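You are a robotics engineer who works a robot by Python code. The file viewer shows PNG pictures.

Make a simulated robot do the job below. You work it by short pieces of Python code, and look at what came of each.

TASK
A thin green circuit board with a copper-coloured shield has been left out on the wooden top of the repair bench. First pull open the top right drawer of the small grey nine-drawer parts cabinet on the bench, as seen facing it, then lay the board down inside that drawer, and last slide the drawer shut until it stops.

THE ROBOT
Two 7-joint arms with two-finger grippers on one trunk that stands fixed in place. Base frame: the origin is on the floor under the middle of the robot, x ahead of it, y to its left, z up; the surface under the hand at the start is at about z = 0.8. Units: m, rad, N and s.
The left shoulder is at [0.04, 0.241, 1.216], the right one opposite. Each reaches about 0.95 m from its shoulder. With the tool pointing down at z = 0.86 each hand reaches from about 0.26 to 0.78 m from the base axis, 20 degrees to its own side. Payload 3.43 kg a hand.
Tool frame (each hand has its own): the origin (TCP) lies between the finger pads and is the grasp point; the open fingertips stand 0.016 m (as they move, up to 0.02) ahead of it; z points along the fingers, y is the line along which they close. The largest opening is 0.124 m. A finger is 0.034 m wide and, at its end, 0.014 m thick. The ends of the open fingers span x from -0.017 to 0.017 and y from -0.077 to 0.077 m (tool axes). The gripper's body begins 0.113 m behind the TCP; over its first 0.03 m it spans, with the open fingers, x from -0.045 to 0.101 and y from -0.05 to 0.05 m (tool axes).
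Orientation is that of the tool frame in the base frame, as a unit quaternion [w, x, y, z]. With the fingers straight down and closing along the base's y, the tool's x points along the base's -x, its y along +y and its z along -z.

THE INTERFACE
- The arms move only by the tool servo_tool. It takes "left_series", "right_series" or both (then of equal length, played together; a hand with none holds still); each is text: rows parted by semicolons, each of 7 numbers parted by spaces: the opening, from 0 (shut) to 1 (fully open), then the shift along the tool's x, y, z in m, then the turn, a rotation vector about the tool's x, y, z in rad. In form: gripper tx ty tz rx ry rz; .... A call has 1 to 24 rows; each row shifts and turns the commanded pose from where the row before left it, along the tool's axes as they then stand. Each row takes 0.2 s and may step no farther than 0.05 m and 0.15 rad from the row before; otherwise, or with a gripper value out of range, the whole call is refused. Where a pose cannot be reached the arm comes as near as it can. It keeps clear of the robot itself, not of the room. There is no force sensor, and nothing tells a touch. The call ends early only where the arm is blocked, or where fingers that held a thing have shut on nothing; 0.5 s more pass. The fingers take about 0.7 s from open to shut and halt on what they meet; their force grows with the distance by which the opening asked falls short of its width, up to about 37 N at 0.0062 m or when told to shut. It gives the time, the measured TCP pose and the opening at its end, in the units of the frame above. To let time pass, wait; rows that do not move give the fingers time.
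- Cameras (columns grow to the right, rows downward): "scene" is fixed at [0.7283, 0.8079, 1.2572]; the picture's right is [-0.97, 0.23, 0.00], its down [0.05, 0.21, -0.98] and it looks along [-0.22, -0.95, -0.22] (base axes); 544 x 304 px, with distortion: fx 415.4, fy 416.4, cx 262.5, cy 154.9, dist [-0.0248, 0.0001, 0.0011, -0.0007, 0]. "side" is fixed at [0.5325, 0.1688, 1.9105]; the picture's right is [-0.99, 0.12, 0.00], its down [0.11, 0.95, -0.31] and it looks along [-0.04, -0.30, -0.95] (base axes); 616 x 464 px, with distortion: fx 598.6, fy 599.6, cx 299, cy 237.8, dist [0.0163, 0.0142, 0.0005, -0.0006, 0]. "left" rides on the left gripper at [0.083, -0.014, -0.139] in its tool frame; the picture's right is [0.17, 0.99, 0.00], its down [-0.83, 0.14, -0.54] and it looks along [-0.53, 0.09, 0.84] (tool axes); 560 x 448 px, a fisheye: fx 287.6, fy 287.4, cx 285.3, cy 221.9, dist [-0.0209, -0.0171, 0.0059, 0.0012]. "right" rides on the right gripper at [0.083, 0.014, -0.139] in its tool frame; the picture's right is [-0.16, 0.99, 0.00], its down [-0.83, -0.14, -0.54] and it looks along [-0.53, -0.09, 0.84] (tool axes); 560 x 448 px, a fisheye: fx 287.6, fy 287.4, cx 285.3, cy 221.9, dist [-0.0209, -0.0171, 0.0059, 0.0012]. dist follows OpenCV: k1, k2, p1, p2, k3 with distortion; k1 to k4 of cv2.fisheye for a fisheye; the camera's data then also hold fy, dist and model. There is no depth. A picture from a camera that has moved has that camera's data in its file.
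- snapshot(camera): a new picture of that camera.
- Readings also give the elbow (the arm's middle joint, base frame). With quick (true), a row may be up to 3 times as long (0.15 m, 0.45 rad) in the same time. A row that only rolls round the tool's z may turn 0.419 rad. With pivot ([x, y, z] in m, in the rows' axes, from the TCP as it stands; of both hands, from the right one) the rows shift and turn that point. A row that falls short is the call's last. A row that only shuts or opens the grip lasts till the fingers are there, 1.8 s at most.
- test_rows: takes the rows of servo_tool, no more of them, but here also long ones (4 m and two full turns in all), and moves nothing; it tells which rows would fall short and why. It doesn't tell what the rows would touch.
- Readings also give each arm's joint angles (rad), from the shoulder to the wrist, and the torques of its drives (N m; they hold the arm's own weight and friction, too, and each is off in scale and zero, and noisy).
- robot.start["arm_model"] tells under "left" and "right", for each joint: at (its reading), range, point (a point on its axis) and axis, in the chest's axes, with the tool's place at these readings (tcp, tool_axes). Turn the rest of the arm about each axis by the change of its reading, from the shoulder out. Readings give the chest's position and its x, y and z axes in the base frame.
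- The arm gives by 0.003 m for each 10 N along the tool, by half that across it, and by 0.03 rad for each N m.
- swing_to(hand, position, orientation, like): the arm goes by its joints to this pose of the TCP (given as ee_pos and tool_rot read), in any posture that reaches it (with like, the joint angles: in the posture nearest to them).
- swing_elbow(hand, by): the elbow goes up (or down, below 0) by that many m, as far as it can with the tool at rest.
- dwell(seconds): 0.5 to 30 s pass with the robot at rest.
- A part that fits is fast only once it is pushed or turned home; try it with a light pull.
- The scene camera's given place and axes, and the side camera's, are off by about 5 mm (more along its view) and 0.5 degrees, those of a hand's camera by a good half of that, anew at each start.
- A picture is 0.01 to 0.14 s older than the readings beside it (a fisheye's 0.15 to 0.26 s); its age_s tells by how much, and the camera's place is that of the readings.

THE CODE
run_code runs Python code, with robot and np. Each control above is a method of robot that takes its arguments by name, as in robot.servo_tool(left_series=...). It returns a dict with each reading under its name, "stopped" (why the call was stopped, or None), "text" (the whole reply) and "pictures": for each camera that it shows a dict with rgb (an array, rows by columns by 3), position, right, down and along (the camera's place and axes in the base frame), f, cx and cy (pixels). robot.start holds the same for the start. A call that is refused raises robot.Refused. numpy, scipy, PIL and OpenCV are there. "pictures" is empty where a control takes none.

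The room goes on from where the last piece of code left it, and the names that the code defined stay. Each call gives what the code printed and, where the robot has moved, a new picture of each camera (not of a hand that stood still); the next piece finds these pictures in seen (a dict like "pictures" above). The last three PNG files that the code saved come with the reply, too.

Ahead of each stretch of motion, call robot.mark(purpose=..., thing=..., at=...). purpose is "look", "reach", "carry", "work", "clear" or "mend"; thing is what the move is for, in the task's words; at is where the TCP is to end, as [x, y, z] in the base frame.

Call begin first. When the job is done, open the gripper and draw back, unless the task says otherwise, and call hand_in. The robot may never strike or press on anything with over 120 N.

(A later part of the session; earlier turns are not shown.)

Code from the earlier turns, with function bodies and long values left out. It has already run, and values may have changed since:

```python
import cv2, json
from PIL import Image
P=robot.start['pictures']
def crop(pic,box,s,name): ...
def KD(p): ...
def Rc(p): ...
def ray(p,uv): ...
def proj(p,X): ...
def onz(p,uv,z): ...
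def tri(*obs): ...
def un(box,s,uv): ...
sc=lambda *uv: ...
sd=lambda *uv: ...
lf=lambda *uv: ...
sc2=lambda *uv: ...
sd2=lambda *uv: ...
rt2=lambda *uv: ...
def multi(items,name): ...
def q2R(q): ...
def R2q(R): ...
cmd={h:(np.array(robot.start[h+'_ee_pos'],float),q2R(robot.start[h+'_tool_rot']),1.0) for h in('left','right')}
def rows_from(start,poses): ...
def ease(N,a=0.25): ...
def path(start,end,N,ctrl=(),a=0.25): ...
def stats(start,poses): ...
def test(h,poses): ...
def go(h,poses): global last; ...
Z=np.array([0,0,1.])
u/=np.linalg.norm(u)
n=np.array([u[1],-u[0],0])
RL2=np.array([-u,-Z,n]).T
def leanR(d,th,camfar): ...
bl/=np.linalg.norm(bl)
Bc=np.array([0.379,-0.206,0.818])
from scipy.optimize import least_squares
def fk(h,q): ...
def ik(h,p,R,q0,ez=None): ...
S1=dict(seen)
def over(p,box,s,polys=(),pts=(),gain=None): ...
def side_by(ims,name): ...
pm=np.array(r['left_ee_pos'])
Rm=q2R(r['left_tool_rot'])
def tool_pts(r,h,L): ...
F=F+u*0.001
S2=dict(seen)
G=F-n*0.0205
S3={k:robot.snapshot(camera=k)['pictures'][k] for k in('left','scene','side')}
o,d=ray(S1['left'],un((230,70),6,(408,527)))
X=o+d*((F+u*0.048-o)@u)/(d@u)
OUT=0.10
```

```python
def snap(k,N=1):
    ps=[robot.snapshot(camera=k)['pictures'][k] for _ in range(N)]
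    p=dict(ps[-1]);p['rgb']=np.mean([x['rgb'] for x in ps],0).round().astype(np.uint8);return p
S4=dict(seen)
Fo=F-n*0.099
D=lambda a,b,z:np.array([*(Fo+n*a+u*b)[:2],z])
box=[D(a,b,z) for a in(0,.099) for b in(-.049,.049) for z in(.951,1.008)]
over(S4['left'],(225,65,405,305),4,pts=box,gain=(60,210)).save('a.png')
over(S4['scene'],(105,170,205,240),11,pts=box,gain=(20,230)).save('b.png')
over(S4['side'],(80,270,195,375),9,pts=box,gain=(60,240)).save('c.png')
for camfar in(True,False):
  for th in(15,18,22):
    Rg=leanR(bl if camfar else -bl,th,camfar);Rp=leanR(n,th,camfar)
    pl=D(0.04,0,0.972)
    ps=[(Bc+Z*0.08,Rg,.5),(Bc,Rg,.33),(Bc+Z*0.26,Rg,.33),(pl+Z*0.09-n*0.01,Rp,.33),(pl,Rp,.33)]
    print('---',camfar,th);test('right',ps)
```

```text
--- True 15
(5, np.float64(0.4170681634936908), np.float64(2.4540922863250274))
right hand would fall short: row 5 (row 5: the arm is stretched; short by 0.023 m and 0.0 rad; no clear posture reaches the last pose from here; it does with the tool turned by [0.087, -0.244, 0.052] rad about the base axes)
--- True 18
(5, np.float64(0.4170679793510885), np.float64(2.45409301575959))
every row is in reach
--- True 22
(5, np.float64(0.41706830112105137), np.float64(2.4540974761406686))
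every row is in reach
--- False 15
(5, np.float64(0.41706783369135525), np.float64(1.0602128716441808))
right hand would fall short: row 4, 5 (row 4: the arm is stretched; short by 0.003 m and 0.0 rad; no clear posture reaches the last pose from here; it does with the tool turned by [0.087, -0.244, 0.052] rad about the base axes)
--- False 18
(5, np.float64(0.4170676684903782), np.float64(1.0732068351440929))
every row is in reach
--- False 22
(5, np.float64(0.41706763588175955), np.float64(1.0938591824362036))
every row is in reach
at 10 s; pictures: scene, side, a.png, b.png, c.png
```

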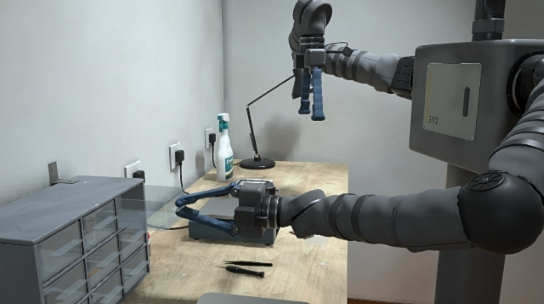

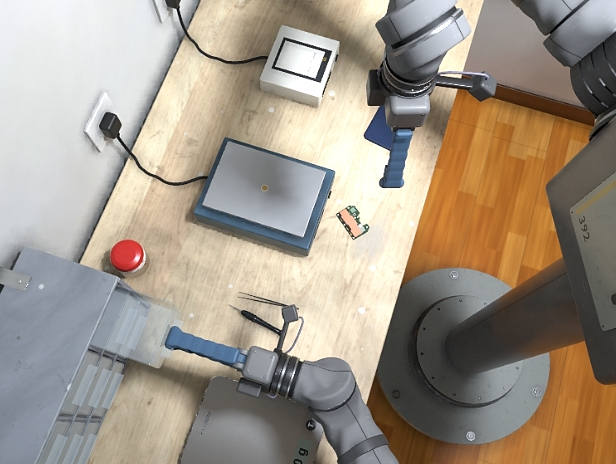

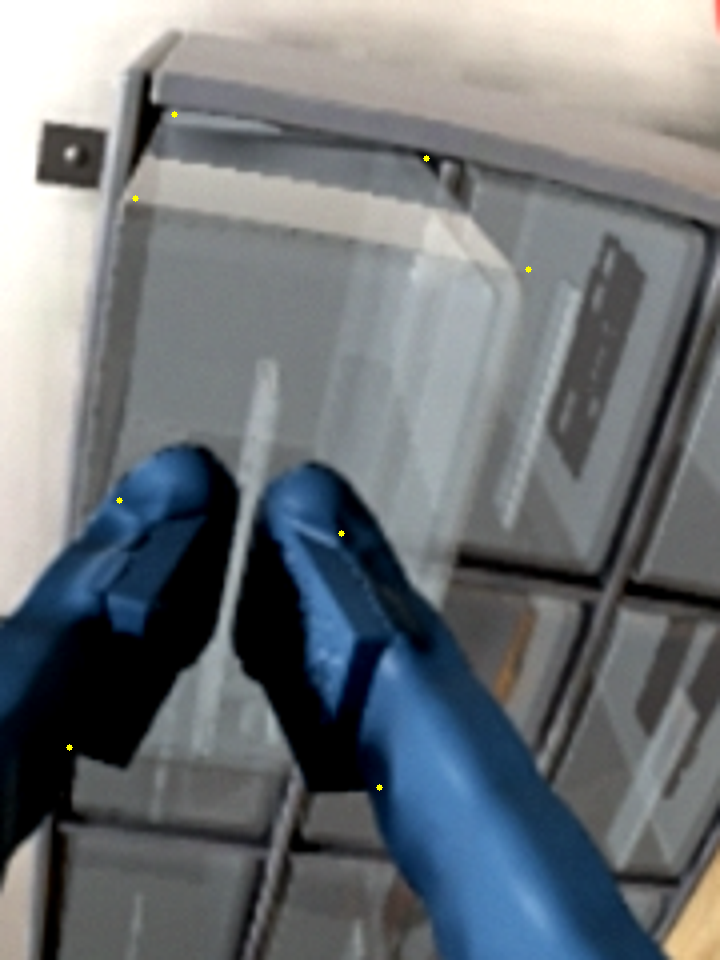

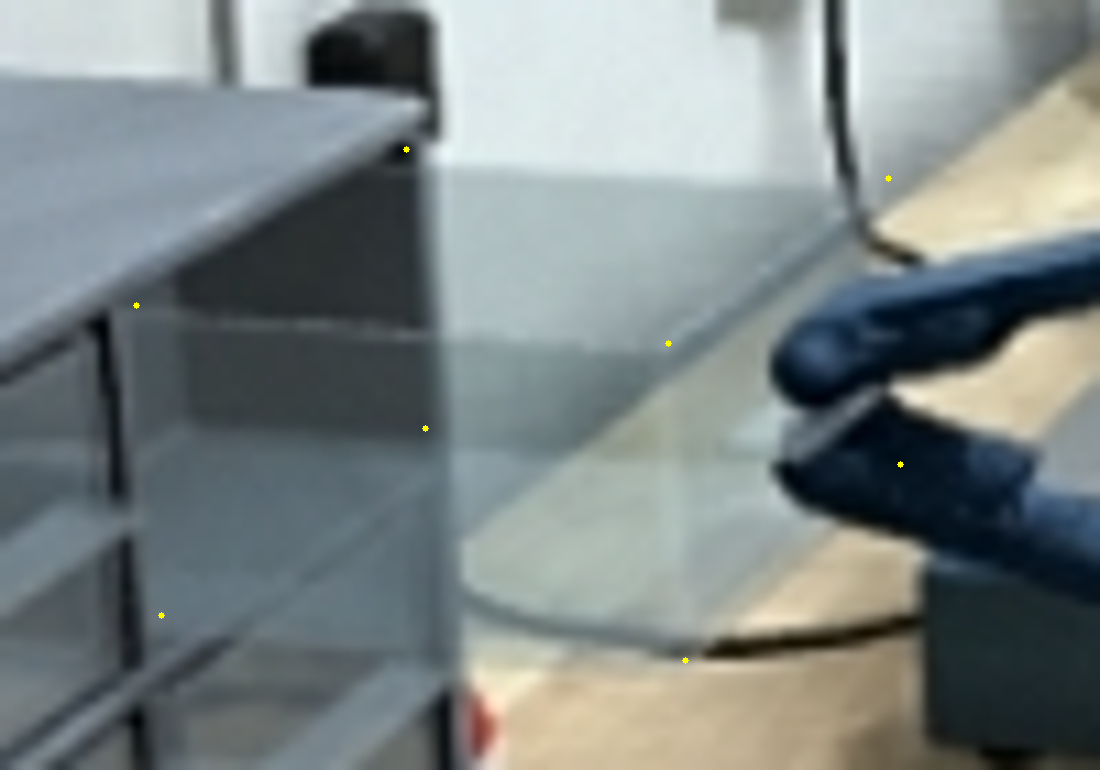

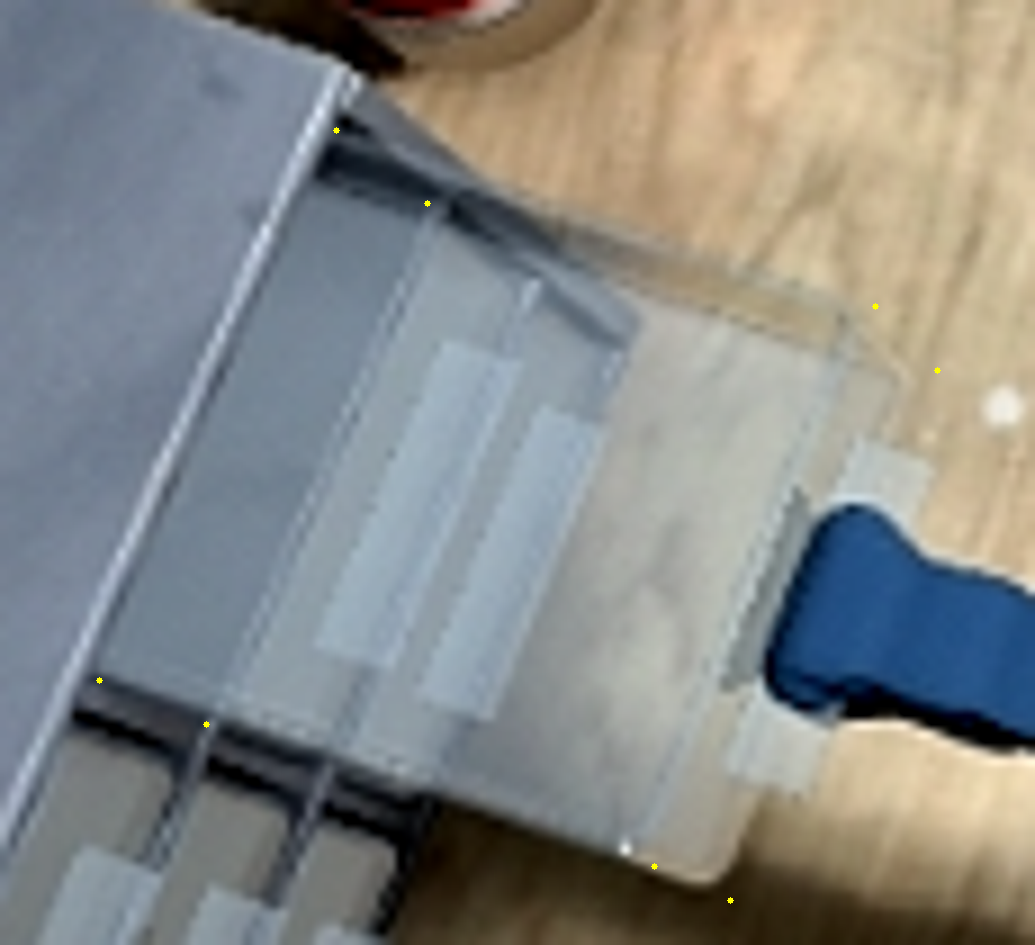

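```python
w=np.array([-bl[1],bl[0],0])
Rg=leanR(-bl,0,False)
Gb=np.array([0.3975,-0.1973,0.818])+0.004*bl+0.0205*w
print(Gb)
ps=path(cmd['right'],(Gb+Z*0.035,Rg,0.46),11,a=0.3);print(stats(cmd['right'],ps))
robot.mark(purpose='reach',thing='circuit board',at=Gb.tolist())
rA=go('right',ps)
```

```text
[ 0.3773 -0.2026  0.818 ]
(11, np.float64(0.03667624571844834), np.float64(0.1332505440889455))
stopped None t 12.5 pos [0.3777, -0.2026, 0.8528] err [ 0.0004  0.     -0.0002] roterr [-0.0017  0.0011  0.0025] grip 0.0589
 q [1.192, 0.932, -1.522, 2.25, -2.484, 1.833, -1.279] tau [13.83, 3.06, 9.6, 3.5, -0.21, 0.0, 0.08] elbow [0.2688, -0.517, 1.1246]
at 12 s; pictures: scene, right, side
```

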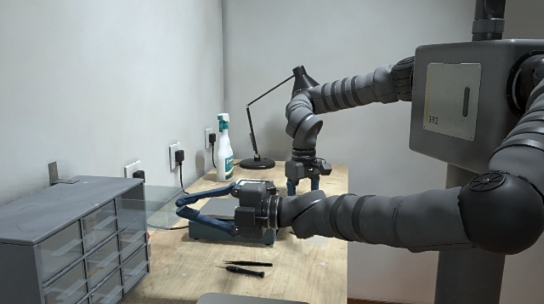

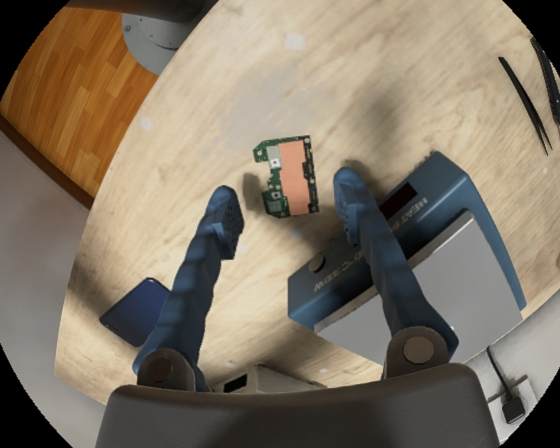

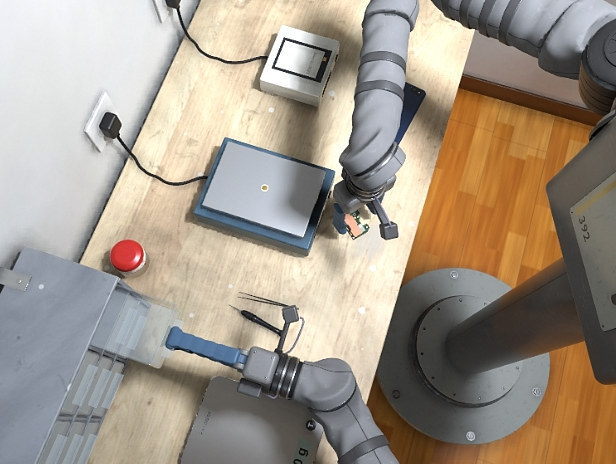

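```python
S5=dict(seen);S5['right']=snap('right',3)
L=[(.010,.0365,.013),(.010,-.0365,.013),(-.010,.0295,.013),(-.010,-.0295,.013)]
over(S5['right'],(205,120,375,250),7,pts=tool_pts(rA,'right',L)).save('a.png')
over(S5['right'],(245,128,330,225),11).save('b.png')
over(S5['side'],(320,180,390,250),12,pts=tool_pts(rA,'right',L)).save('c.png')
```

```text
at 12 s; pictures: a.png, b.png, c.png
```

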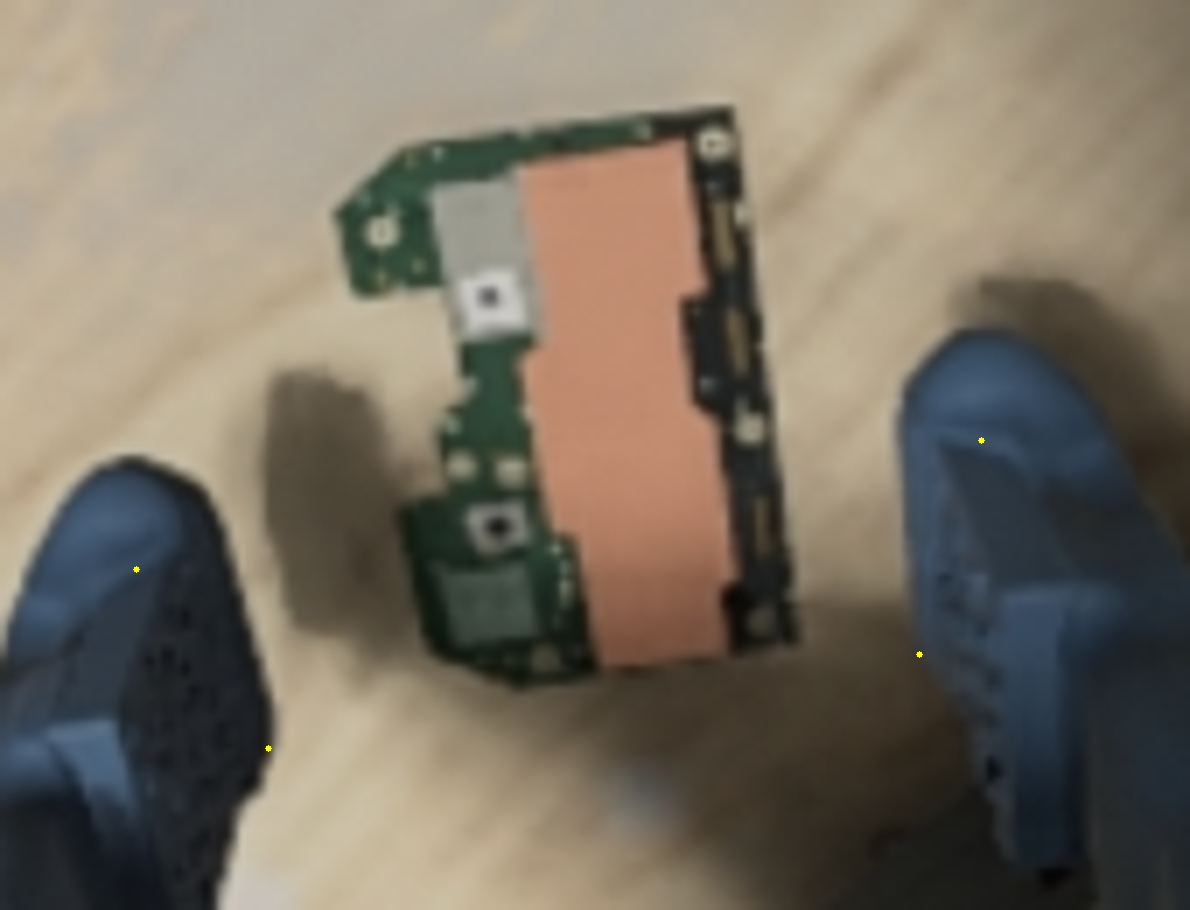

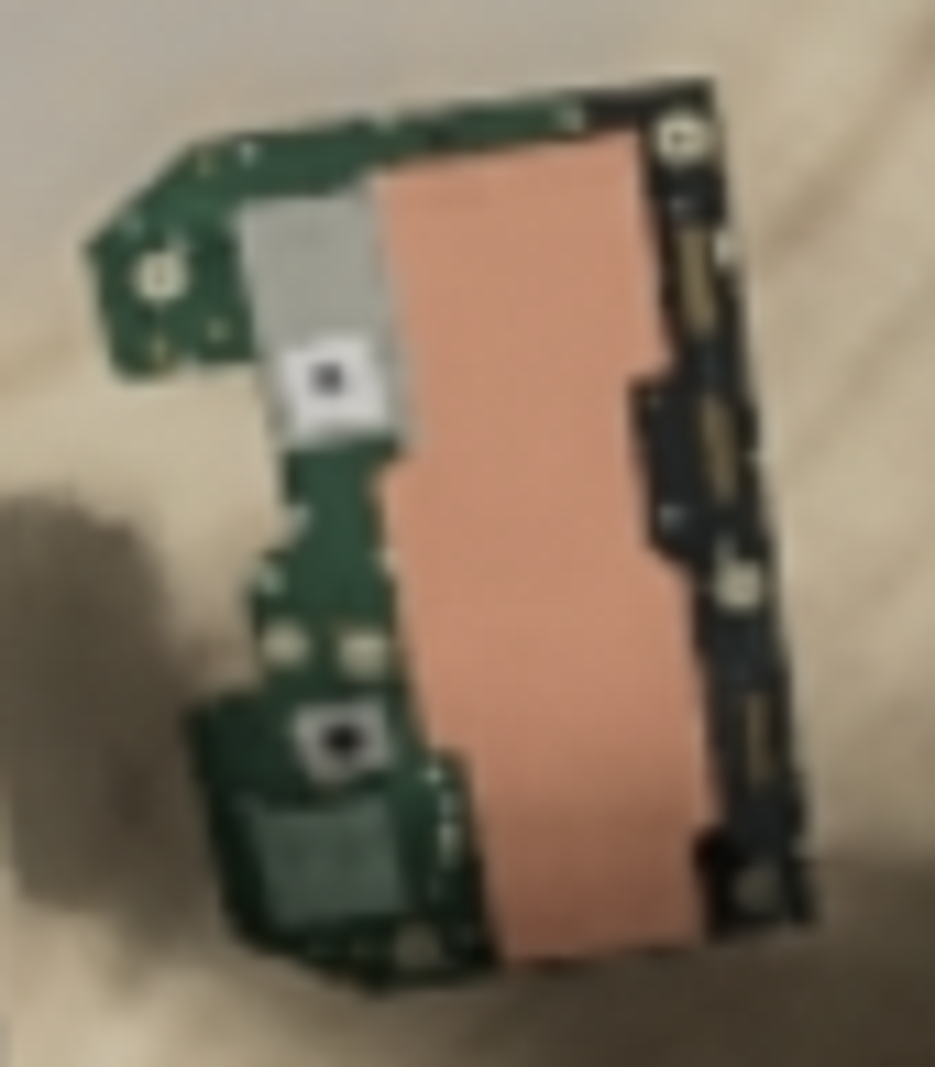

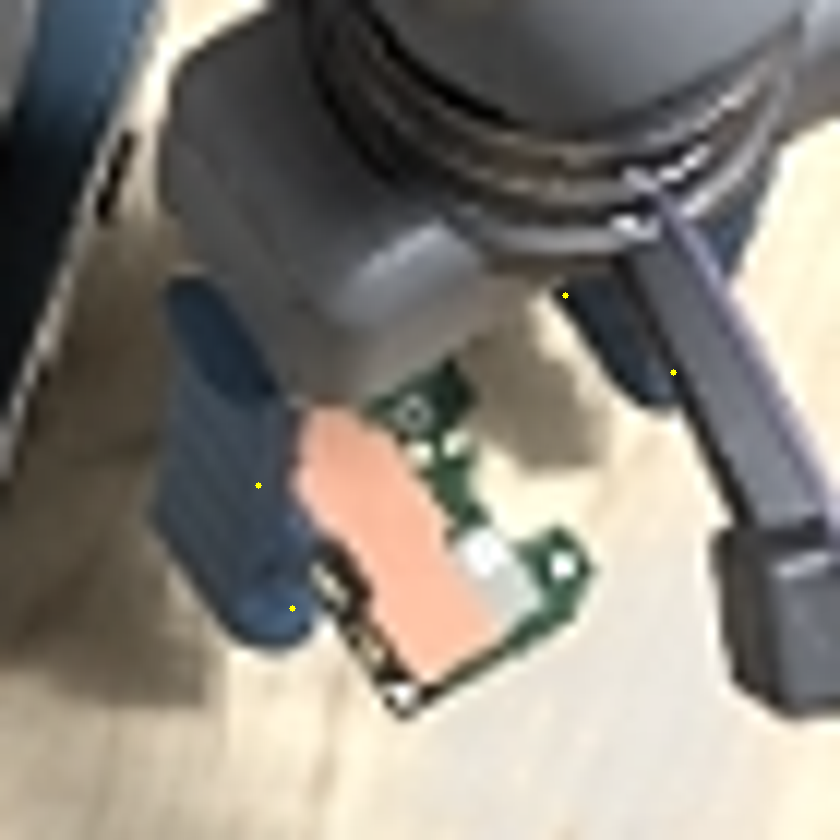

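```python
r5=lambda *uv:(S5['right'],un((245,128),11,uv))
pairs={'A':((345,715),(815,922)),'B':((742,402),(712,77)),'h1':((500,210),(160,275)),'hA':((345,678),(758,888)),'hB':((712,402),(683,138)),'hM':((503,568),(738,583)),'white':((495,318),(333,385)),'chip':((230,462),(325,860)),'qr':((308,428),(342,738)),'hc':((202,535),(415,945))}
for k,(a,b) in pairs.items():
    print(k,*tri(rt2(*a),r5(*b)))
for z in(0.798,0.802):
  print(z)
  for k,b in {'A':(815,922),'B':(712,77),'lobeB':(82,248),'notch1':(118,380),'notch2':(185,705),'lobeA':(235,935),'nb':(255,365),'nb2':(255,690)}.items():
    X=onz(*r5(*b),z)-Gb;print('  ',k,round(X@bl,4),round(X@w,4))
# bench plane height by matching wood texture between the two hand views
def ortho(p,z,x0=0.28,x1=0.50,y0=-0.30,y1=-0.06,res=0.001):
    xs,ys=np.meshgrid(np.arange(x0,x1,res),np.arange(y0,y1,res));U=proj(p,np.c_[xs.ravel(),ys.ravel(),np.full(xs.size,z)]).astype(np.float32)
    return cv2.remap(p['rgb'],U[:,0].reshape(xs.shape),U[:,1].reshape(xs.shape),cv2.INTER_CUBIC)
side_by([Image.fromarray(ortho(p,0.8,res=.0005)) for p in(P['right'],S5['right'],P['side'])],'a.png')
```

```text
A [ 0.4105 -0.2245  0.7944] [0.0007, 0.0007]
B [ 0.3843 -0.1682  0.7893] [0.0008, 0.0008]
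h1 [ 0.3534 -0.1911  0.7911] [0.0006, 0.0006]
hA [ 0.4059 -0.2233  0.7937] [0.0006, 0.0006]
hB [ 0.3831 -0.172   0.7922] [0.001, 0.001]
hM [ 0.3971 -0.2013  0.7928] [0.0005, 0.0005]
white [ 0.3663 -0.1949  0.7928] [0.0008, 0.0008]
chip [ 0.3756 -0.2299  0.7936] [0.0005, 0.0005]
qr [ 0.3739 -0.2198  0.794 ] [0.0007, 0.0007]
hc [ 0.3839 -0.2357  0.7924] [0.0005, 0.0005]
0.798
   A -0.0324 -0.0209
   B 0.0299 -0.0216
   lobeB 0.0253 0.0196
   notch1 0.0159 0.0192
   notch2 -0.0082 0.0197
   lobeA -0.0267 0.0199
   nb 0.0153 0.0102
   nb2 -0.0079 0.0148
0.802
   A -0.03 -0.0208
   B 0.031 -0.0214
   lobeB 0.0265 0.0189
   notch1 0.0173 0.0185
   notch2 -0.0063 0.019
   lobeA -0.0244 0.0192
   nb 0.0168 0.0097
   nb2 -0.006 0.0142
at 12 s; pictures: a.png
```

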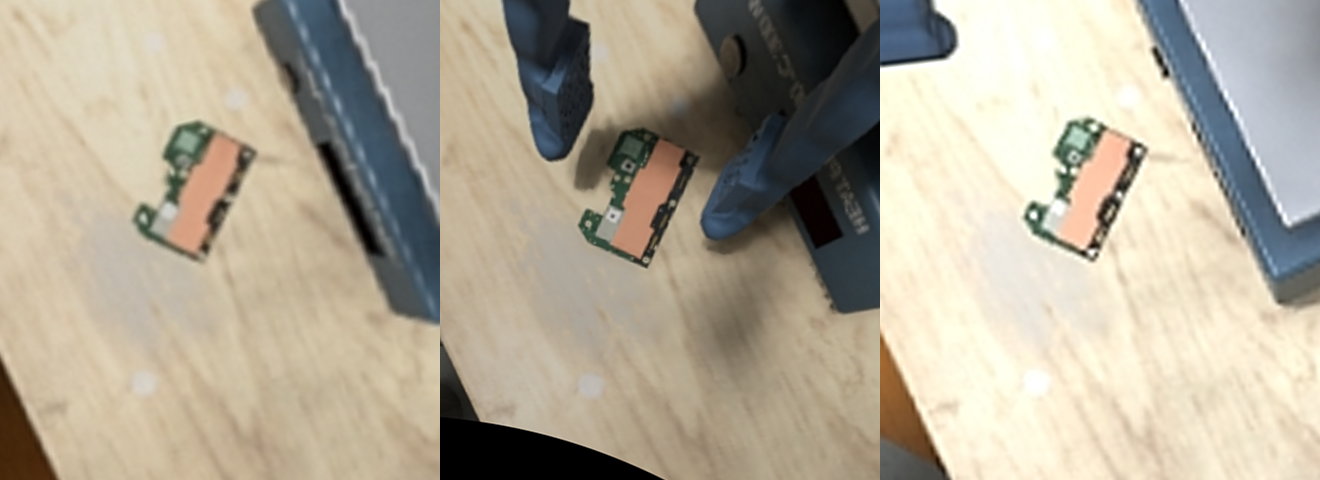

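```python
l1=lambda *uv:(S1['left'],un((230,70),6,uv))
s1=lambda *uv:(S1['scene'],un((110,155),8,uv))
d1=lambda *uv:(S1['side'],un((90,270),7,uv))
r0c=lambda *uv:(P['right'],un((350,265),6,uv))
obs={}
for k,(a,b) in pairs.items(): obs[k]=[('right',*rt2(*a)),('right',*r5(*b))]
for k,uv in {'A':(152,272),'B':(400,630),'h1':(587,450),'hA':(182,275),'hB':(400,602),'hM':(273,415),'white':(492,432),'chip':(390,212),'qr':(412,273),'hc':(328,182)}.items(): obs[k].append(('side',*sd2(*uv)))
obs['A'].append(('scene',*sc2(195,243)));obs['B'].append(('scene',*sc2(418,335)));obs['chip'].append(('scene',*sc2(355,213)))
obs['tfr']=[('scene',*sc(862,177)),('side',*sd(592,238)),('left',*lf(85,483)),('left',*l1(92,118))]
obs['bfr']=[('scene',*sc(897,737)),('side',*sd(757,378)),('left',*lf(210,97)),('left',S1['left'],(478.5,148.5)),('right',*r0c(200,73))]
obs['tfl']=[('scene',*sc(203,550)),('left',*lf(835,712)),('left',S1['left'],(225.5,341.5)),('right',*r0c(947,457))]
obs['tLo']=[('scene',*sc(785,351)),('side',*sd(552,542)),('left',*l1(253,800))]
obs['tRo']=[('scene',*sc(866,295)),('side',*sd(632,357)),('left',*l1(326,380))]
obs['tRi']=[('scene',*sc(830,291)),('side',*sd(588,345)),('left',*l1(327,352))]
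# finger tip sphere centres with known tool coordinates
rL={'left_ee_pos':pm,'left_tool_rot':R2q(Rm)}
kn=[('scene',*s1(437,155),tool_pts(rL,'left',[(-.010,-.0695,.009)])[0]),('scene',*s1(468,693),tool_pts(rL,'left',[(-.010,.0695,.009)])[0]),
 ('side',*d1(426,328),tool_pts(rL,'left',[(.010,-.0695,.009)])[0]),('side',*d1(378,428),tool_pts(rL,'left',[(-.010,-.0695,.009)])[0]),('side',*d1(522,520),tool_pts(rL,'left',[(-.010,.0695,.009)])[0]),
 ('side',P['side'],un((360,90),8,(253,741)),tool_pts(robot.start,'right',[(0,.0695,.009)])[0]),
 ('scene',P['scene'],un((285,40),9,(298,700)),tool_pts(robot.start,'right',[(0,.0695,.009)])[0]),
 ('scene',P['scene'],un((285,40),9,(174,642)),tool_pts(robot.start,'right',[(0,-.0695,.009)])[0]),
 ('side',S5['side'],un((320,180),12,(268,602)),tool_pts(rA,'right',[(.010,.0365,.013)])[0])]
# features fixed on both grippers (hinge pins, pad corners), mirrored in y
tf=[('left',S1['left'],un((90,150),3,(171,634)),rL,0,-1),('left',S1['left'],un((90,150),3,(988,690)),rL,0,1),
    ('right',P['right'],un((110,150),3,(147,659)),robot.start,0,-1),('right',P['right'],un((110,150),3,(924,598)),robot.start,0,1),
    ('left',S1['left'],un((140,155),9,(305,425)),rL,1,-1),('left',S1['left'],un((365,190),9,(810-540,392)),rL,1,1),
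    ('right',P['right'],un((140,185),8,(322,366)),robot.start,1,-1),('right',P['right'],un((375,150),8,(755-600,402)),robot.start,1,1)]
cams=['scene','side','left','right'];keys=list(obs)
def corr(p,d):
    R=Rc(p);R2=R@cv2.Rodrigues(np.array(d[3:]))[0];q=dict(p);q['position']=p['position']+R@d[:3];q['right'],q['down'],q['along']=R2.T;return q
X0=np.array([tri(*[(p,uv) for _,p,uv in obs[k]])[0] for k in keys])
def res(x):
    dd={c:x[6*i:6*i+6] for i,c in enumerate(cams)};T=x[24:30].reshape(2,3);X=x[30:].reshape(-1,3);e=[]
    for c in cams:
        s=1 if c in('scene','side') else .6
        e+=list(dd[c]/(s*np.array([.004,.004,.007,.006,.006,.006])))
    for k,Xi in zip(keys,X):
        for c,p,uv in obs[k]: e+=list((proj(corr(p,dd[c]),Xi)[0]-uv)/(0.5 if c in('scene','side') else 0.9))
    for c,p,uv,Xi in kn: e+=list((proj(corr(p,dd[c]),Xi)[0]-uv)/0.7)
    for c,p,uv,rr,i,s in tf: e+=list((proj(corr(p,dd[c]),tool_pts(rr,c,[T[i]*[1,s,1]]))[0]-uv)/0.7)
    return np.array(e)
s=least_squares(res,np.r_[np.zeros(24),.017,.037,-.106,.011,.06,-.015,X0.ravel()],x_scale=0.003)
DD={c:s.x[6*i:6*i+6] for i,c in enumerate(cams)};print(DD,s.x[24:30],np.sqrt(np.mean(s.fun**2)))
sd_=np.sqrt(np.diag(np.linalg.inv(s.jac.T@s.jac)))
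XB=dict(zip(keys,s.x[30:].reshape(-1,3)))
for k,e in zip(keys,sd_[30:].reshape(-1,3)):print(k,XB[k],e)
```

```text
{'scene': array([ 0.0003, -0.0008, -0.0019, -0.0009,  0.0035,  0.0061]), 'side': array([ 0.0001, -0.0004, -0.0041, -0.0021,  0.0026, -0.0044]), 'left': array([ 0.0013,  0.0004,  0.0021, -0.    ,  0.0029, -0.0018]), 'right': array([-0.0018,  0.0018, -0.0024, -0.0015,  0.0043, -0.0008])} [ 0.0211  0.0344 -0.1078  0.0181  0.0513 -0.031 ] 0.39318549261543934
A [ 0.4101 -0.2243  0.7994] [0.0008 0.0011 0.0018]
B [ 0.3829 -0.1674  0.8008] [0.0007 0.0008 0.0018]
h1 [ 0.3531 -0.191   0.798 ] [0.0008 0.0013 0.0039]
hA [ 0.4058 -0.2237  0.7976] [0.0008 0.0013 0.0028]
hB [ 0.3825 -0.1719  0.7992] [0.0008 0.001  0.0035]
hM [ 0.3963 -0.2011  0.7986] [0.0008 0.0012 0.0031]
white [ 0.366  -0.1949  0.7989] [0.0008 0.0013 0.0036]
chip [ 0.3752 -0.2293  0.7998] [0.0008 0.0012 0.0019]
qr [ 0.3737 -0.2199  0.799 ] [0.0008 0.0014 0.0032]
hc [ 0.3835 -0.2355  0.7975] [0.0008 0.0015 0.0029]
tfr [ 0.7795 -0.0825  1.0176] [0.0008 0.0008 0.0009]
bfr [ 0.7805 -0.0828  0.798 ] [0.001  0.0009 0.0015]
tfl [0.9165 0.2127 1.0172] [0.0011 0.0013 0.001 ]
tLo [0.803  0.0033 0.9833] [0.0008 0.0007 0.0009]
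tRo [ 0.7782 -0.052   0.9829] [0.0008 0.0008 0.0009]
tRi [ 0.7913 -0.0578  0.983 ] [0.0008 0.0008 0.0009]
at 12 s; pictures: none, as the robot has not moved
```

```python
pc=corr(S5['right'],DD['right']);Q={}
for k,b in {'A':(815,922),'B':(712,77),'lobeB':(82,248),'notch1':(118,380),'notch2':(185,705),'lobeA':(235,935)}.items():
    X=onz(pc,un((245,128),11,b),0.800)-Gb;Q[k]=np.array([X@bl,X@w]);print(k,Q[k])
db=(Q['notch1'][0]+Q['notch2'][0])/2;dw=(Q['A'][1]+Q['B'][1]+Q['lobeA'][1]+Q['lobeB'][1])/4
Gb2=Gb+db*bl+dw*w;Gb2[2]=0.818;print(Gb2)
rB=go('right',path(cmd['right'],(Gb2,Rg,0.40),5,a=0.45))
S6=snap('right',2);over(S6,(205,120,375,270),6).save('a.png')
```

```text
A [-0.0334 -0.02  ]
B [ 0.0293 -0.0205]
lobeB [0.0246 0.0209]
notch1 [0.0151 0.0204]
notch2 [-0.0091  0.0209]
lobeA [-0.0277  0.0211]
[ 0.3757 -0.2001  0.818 ]
stopped None t 13.8 pos [0.3748, -0.2007, 0.8204] err [-0.0009 -0.0006  0.0024] roterr [-0.0011 -0.0017  0.0008] grip 0.0495
 q [1.114, 0.915, -1.531, 2.213, -2.545, 1.789, -1.267] tau [12.89, 1.74, 8.45, 3.93, -0.29, -0.62, 0.13] elbow [0.2672, -0.5109, 1.1087]
at 14 s; pictures: scene, right, side, a.png
```

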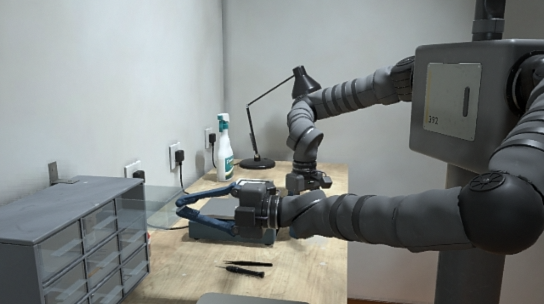

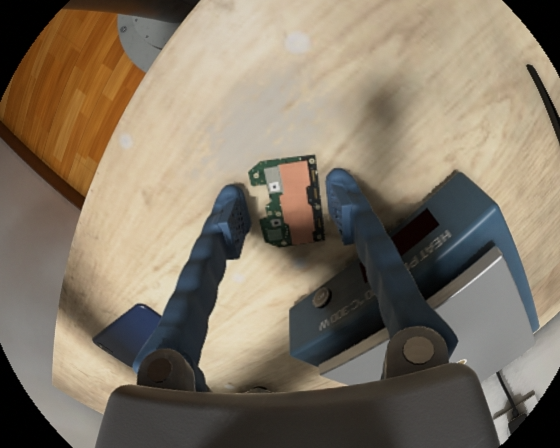

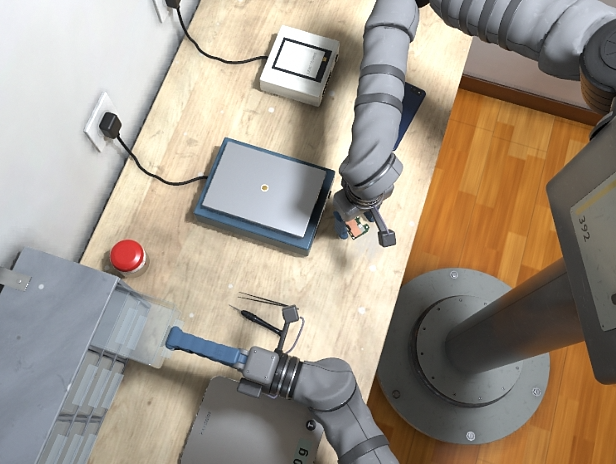

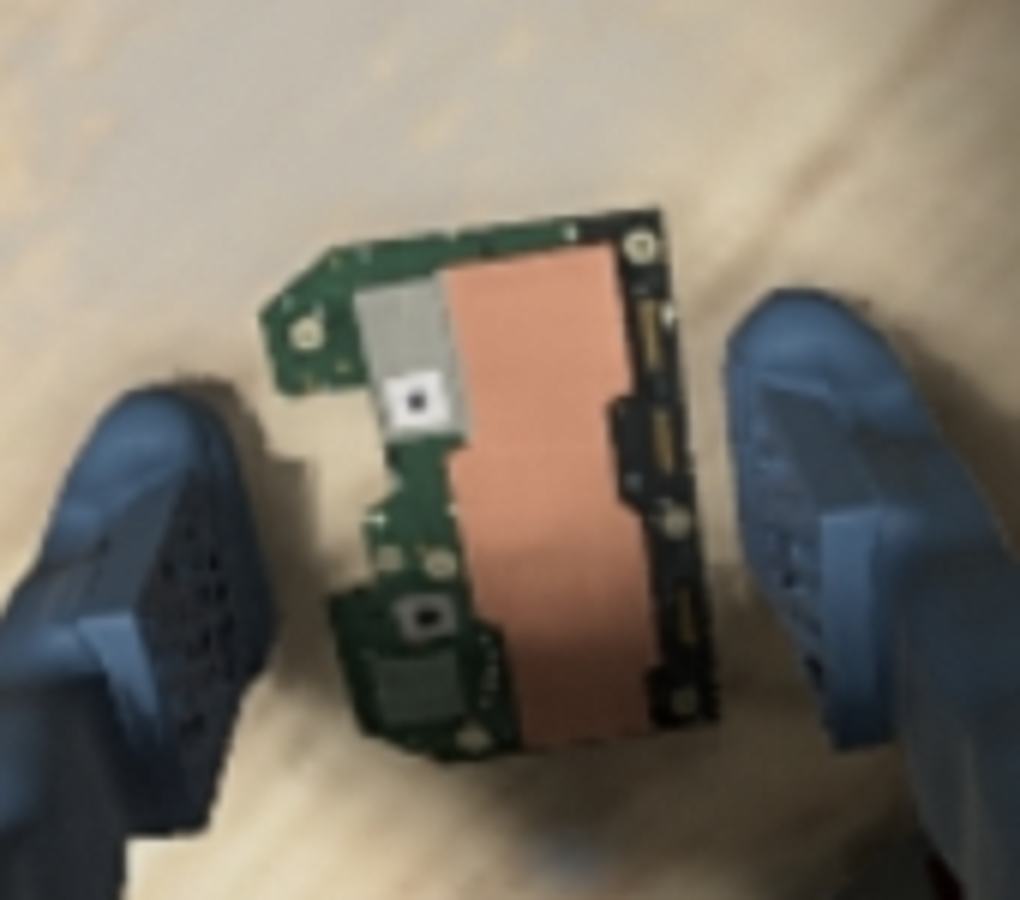

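```python
Gb3=Gb2+Z*0.0008
r=go('right',[(Gb3,Rg,0.33),(Gb3,Rg,0.27),(Gb3,Rg,0.27),(Gb3,Rg,0.27)])
S7=snap('right',2);over(S7,(205,120,375,270),6).save('a.png')
```

```text
stopped None t 15.6 pos [0.3749, -0.2002, 0.8209] err [-0.0008 -0.0001  0.0021] roterr [-0.0051  0.0032 -0.0003] grip 0.0333
 q [1.117, 0.909, -1.532, 2.211, -2.545, 1.796, -1.269] tau [11.96, 3.89, 7.63, 3.55, -0.17, 0.14, 0.13] elbow [0.2655, -0.5114, 1.1051]
at 16 s; pictures: scene, right, side, a.png
```

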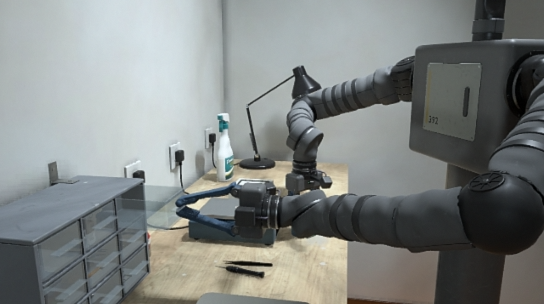

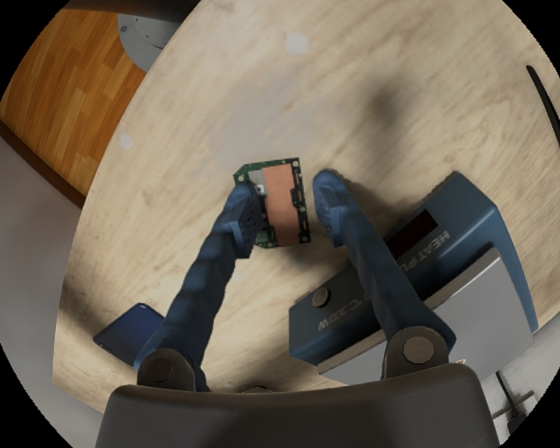

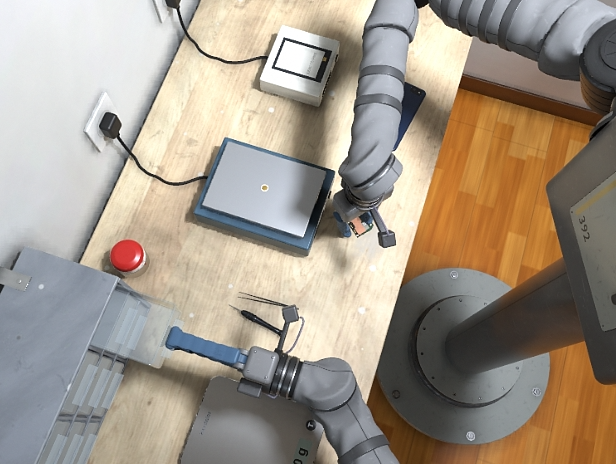

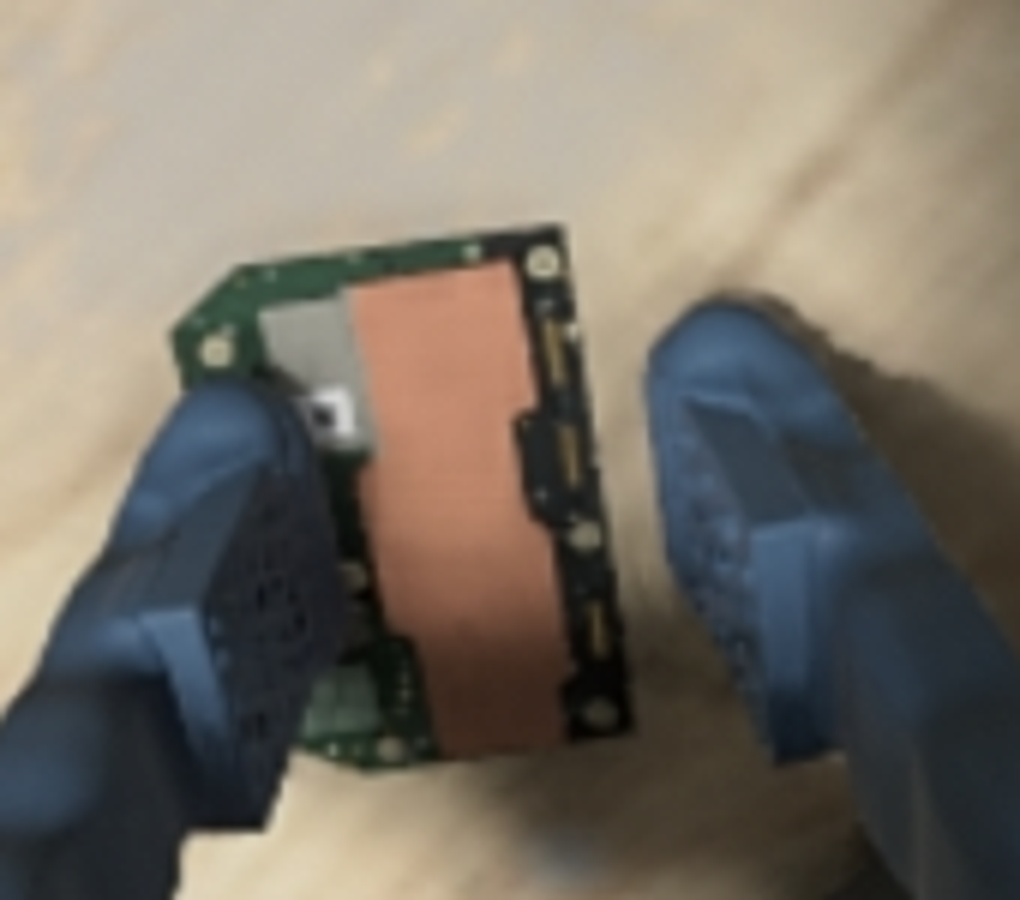

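```python
rC=r
def orthoB(p,z,c,half=0.06,res=0.0002):
    a=np.arange(-half,half,res);W_,B_=np.meshgrid(-a,-a)
    X=c[None,:]*[1,1,0]+W_.reshape(-1,1)*w+B_.reshape(-1,1)*bl+Z*z
    U=proj(p,X).astype(np.float32)
    return cv2.remap(p['rgb'],U[:,0].reshape(W_.shape),U[:,1].reshape(W_.shape),cv2.INTER_CUBIC)
ims=[]
for p,rr in((S5['right'],rA),(S6,rB),(S7,rC)):
    im=orthoB(corr(p,DD['right']),0.801,Gb2,res=0.00022).copy();g=rr['right_grip_width']/2+.007
    for X in tool_pts(rr,'right',[(a,b,.013) for a in(-.01,.01) for b in(-g,g)]):
        d=X-Gb2;cv2.circle(im,(int((0.06-d@w)/.00022),int((0.06-d@bl)/.00022)),int(.007/.00022),(255,255,0),1)
    ims.append(Image.fromarray(im))
side_by(ims,'a.png')
over(snap('side',4),(325,195,385,250),14).save('b.png')
for rr in(rA,rB,rC):
    q=np.array(rr['right_joint angles']);p0=fk('right',q)[0]
    print(p0,np.array([(fk('right',q+1e-4*np.eye(7)[i])[0]-p0)[2]/1e-4 for i in range(7)]),rr['right_joint torques'])
```

```text
[ 0.3767 -0.204   0.853 ] [ 0.3369 -0.0142  0.2917  0.1077  0.0001  0.0003  0.    ] [13.83, 3.06, 9.6, 3.5, -0.21, 0.0, 0.08]
[ 0.3755 -0.2024  0.82  ] [ 0.3356 -0.0177  0.2879  0.1311 -0.0002  0.0004  0.    ] [12.89, 1.74, 8.45, 3.93, -0.29, -0.62, 0.13]
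[ 0.3756 -0.2011  0.8206] [ 0.3357 -0.0181  0.2876  0.1303  0.0002  0.0011  0.    ] [11.96, 3.89, 7.63, 3.55, -0.17, 0.14, 0.13]
at 16 s; pictures: a.png, b.png
```

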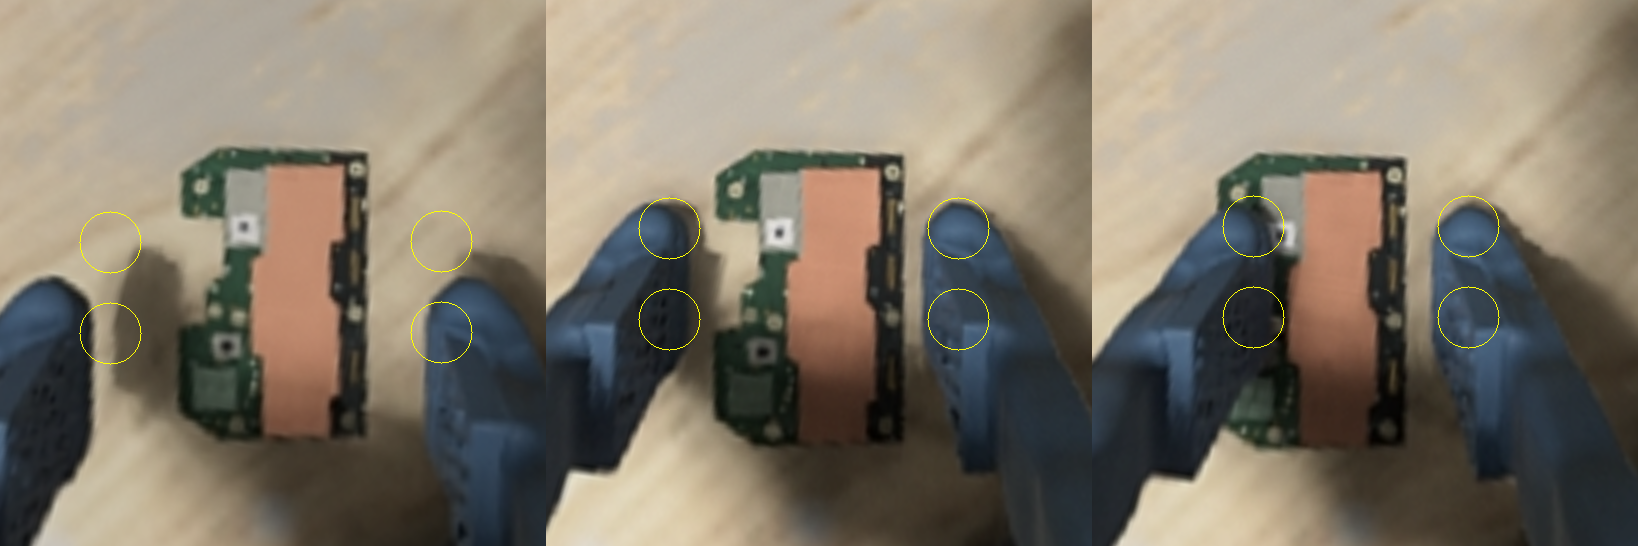

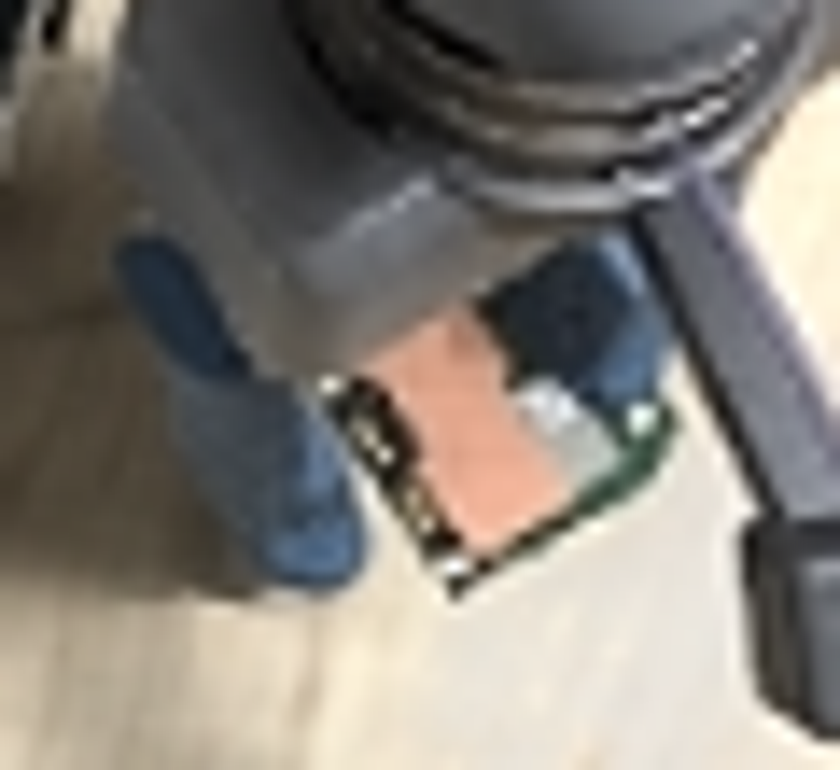

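```python
def orthoN(p,z,c,half=0.1,res=0.0003):
    a=np.arange(-half,half,res);U_,N_=np.meshgrid(-a,-a)   # picture right = -u, up = +n
    X=c[None,:]*[1,1,0]+U_.reshape(-1,1)*u+N_.reshape(-1,1)*n+Z*z
    U=proj(p,X).astype(np.float32)
    return cv2.remap(p['rgb'],U[:,0].reshape(U_.shape),U[:,1].reshape(U_.shape),cv2.INTER_CUBIC)
c0=Gb2-n*0.04;ims=[]
for p,cn in((P['right'],'right'),(S5['right'],'right'),(S7,'right'),(P['side'],'side')):
    im=orthoN(corr(p,DD[cn]),0.8005,c0,res=.0004);ims.append(Image.fromarray(im))
    b=im[:,:,2].astype(float);out=[]
    for col in(100,175,250,325,400):
        pr=cv2.GaussianBlur(b[:,col-10:col+10],(0,0),1.5).mean(1);g=np.diff(pr);i=300+np.argmin(g[300:450]);out.append(round(0.1-(i+.5)*.0004-0.04,4))
    print(cn,out)
side_by(ims,'a.png')
```

```text
right [np.float64(-0.119), np.float64(-0.119), np.float64(-0.119), np.float64(-0.1194), np.float64(-0.1198)]
right [np.float64(-0.1166), np.float64(-0.1166), np.float64(-0.117), np.float64(-0.1174), np.float64(-0.1174)]
right [np.float64(-0.1182), np.float64(-0.1182), np.float64(-0.1182), np.float64(-0.1186), np.float64(-0.1186)]
side [np.float64(-0.1182), np.float64(-0.1182), np.float64(-0.1186), np.float64(-0.1186), np.float64(-0.1186)]
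at 16 s; pictures: a.png
```

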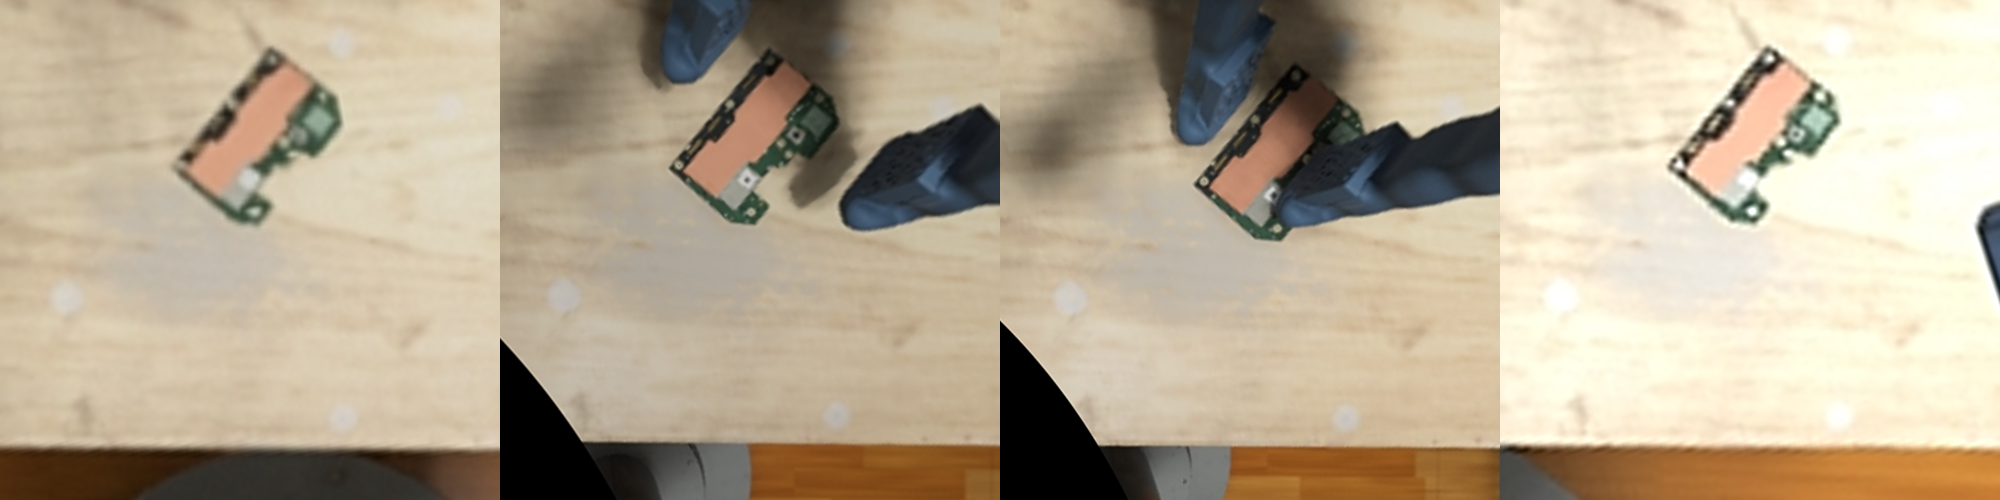

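```python
E=Gb2-n*0.118;E[2]=0.8005
R0=leanR(n,0,False)
for du in(0.03,-0.01,-0.06):
  for th in(0,12,20):
    Re=leanR(n,th,False);tc=E+u*du-n*0.016
    pe=tc-Re[:,2]*0.0125
    ps=[(Gb2+Z*.01,Rg,.27),(E+u*du+n*.012+Z*.02,R0,.0),(pe+Z*.02,Re,.45),(pe,Re,.3),(pe+Z*.05,Re,.3),(pe+Z*.2+n*.15,Re,.3)]
    print('---',du,th,pe);print(robot.test_rows(right_series=rows_from(cmd['right'],ps))['text'])
```

```text
--- 0.03 0 [ 0.2666 -0.1167  0.813 ]
every row is in reach
--- 0.03 12 [ 0.2642 -0.1156  0.8127]
right hand would fall short: row 3, 5, 6 (row 3: joint 4, 5 at its end (1 is at the shoulder); short by 0.007 m and 0.035 rad; another posture of the arm reaches the last pose)
--- 0.03 20 [ 0.2627 -0.1149  0.8122]
right hand would fall short: row 3, 5, 6 (row 3: joint 4, 5 at its end (1 is at the shoulder); short by 0.012 m and 0.122 rad; another posture of the arm reaches the last pose)
--- -0.01 0 [ 0.2498 -0.153   0.813 ]
right hand would fall short: row 3, 5, 6 (row 3: joint 4 at its end (1 is at the shoulder); short by 0.015 m and 0.0 rad; another posture of the arm reaches the last pose)
--- -0.01 12 [ 0.2475 -0.1519  0.8127]
right hand would fall short: row 3, 4, 5, 6 (row 3: joint 4 at its end (1 is at the shoulder); short by 0.026 m and 0.157 rad; another posture of the arm reaches the last pose)
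--- -0.01 20 [ 0.2459 -0.1512  0.8122]
right hand would fall short: row 3, 4, 5, 6 (row 3: joint 4 at its end (1 is at the shoulder); short by 0.03 m and 0.279 rad; no clear posture reaches the last pose from here; it does with the tool turned by [-0.227, 0.105, -0.087] rad about the base axes)
--- -0.06 0 [ 0.2289 -0.1984  0.813 ]
right hand would fall short: row 2, 3, 4, 5, 6 (row 2: joint 4 at its end (1 is at the shoulder); short by 0.018 m and 0.087 rad; another posture of the arm reaches the last pose)
--- -0.06 12 [ 0.2265 -0.1973  0.8127]
right hand would fall short: row 2, 3, 4, 5, 6 (row 2: joint 4 at its end (1 is at the shoulder); short by 0.018 m and 0.087 rad; another posture of the arm reaches the last pose)
--- -0.06 20 [ 0.225  -0.1966  0.8122]
right hand would fall short: row 2, 3, 4, 5, 6 (row 2: joint 4 at its end (1 is at the shoulder); short by 0.018 m and 0.087 rad; no clear posture reaches the last pose from here; it does with the tool turned by [-0.227, 0.105, -0.087] rad about the base axes)
at 16 s; pictures: scene, side
```

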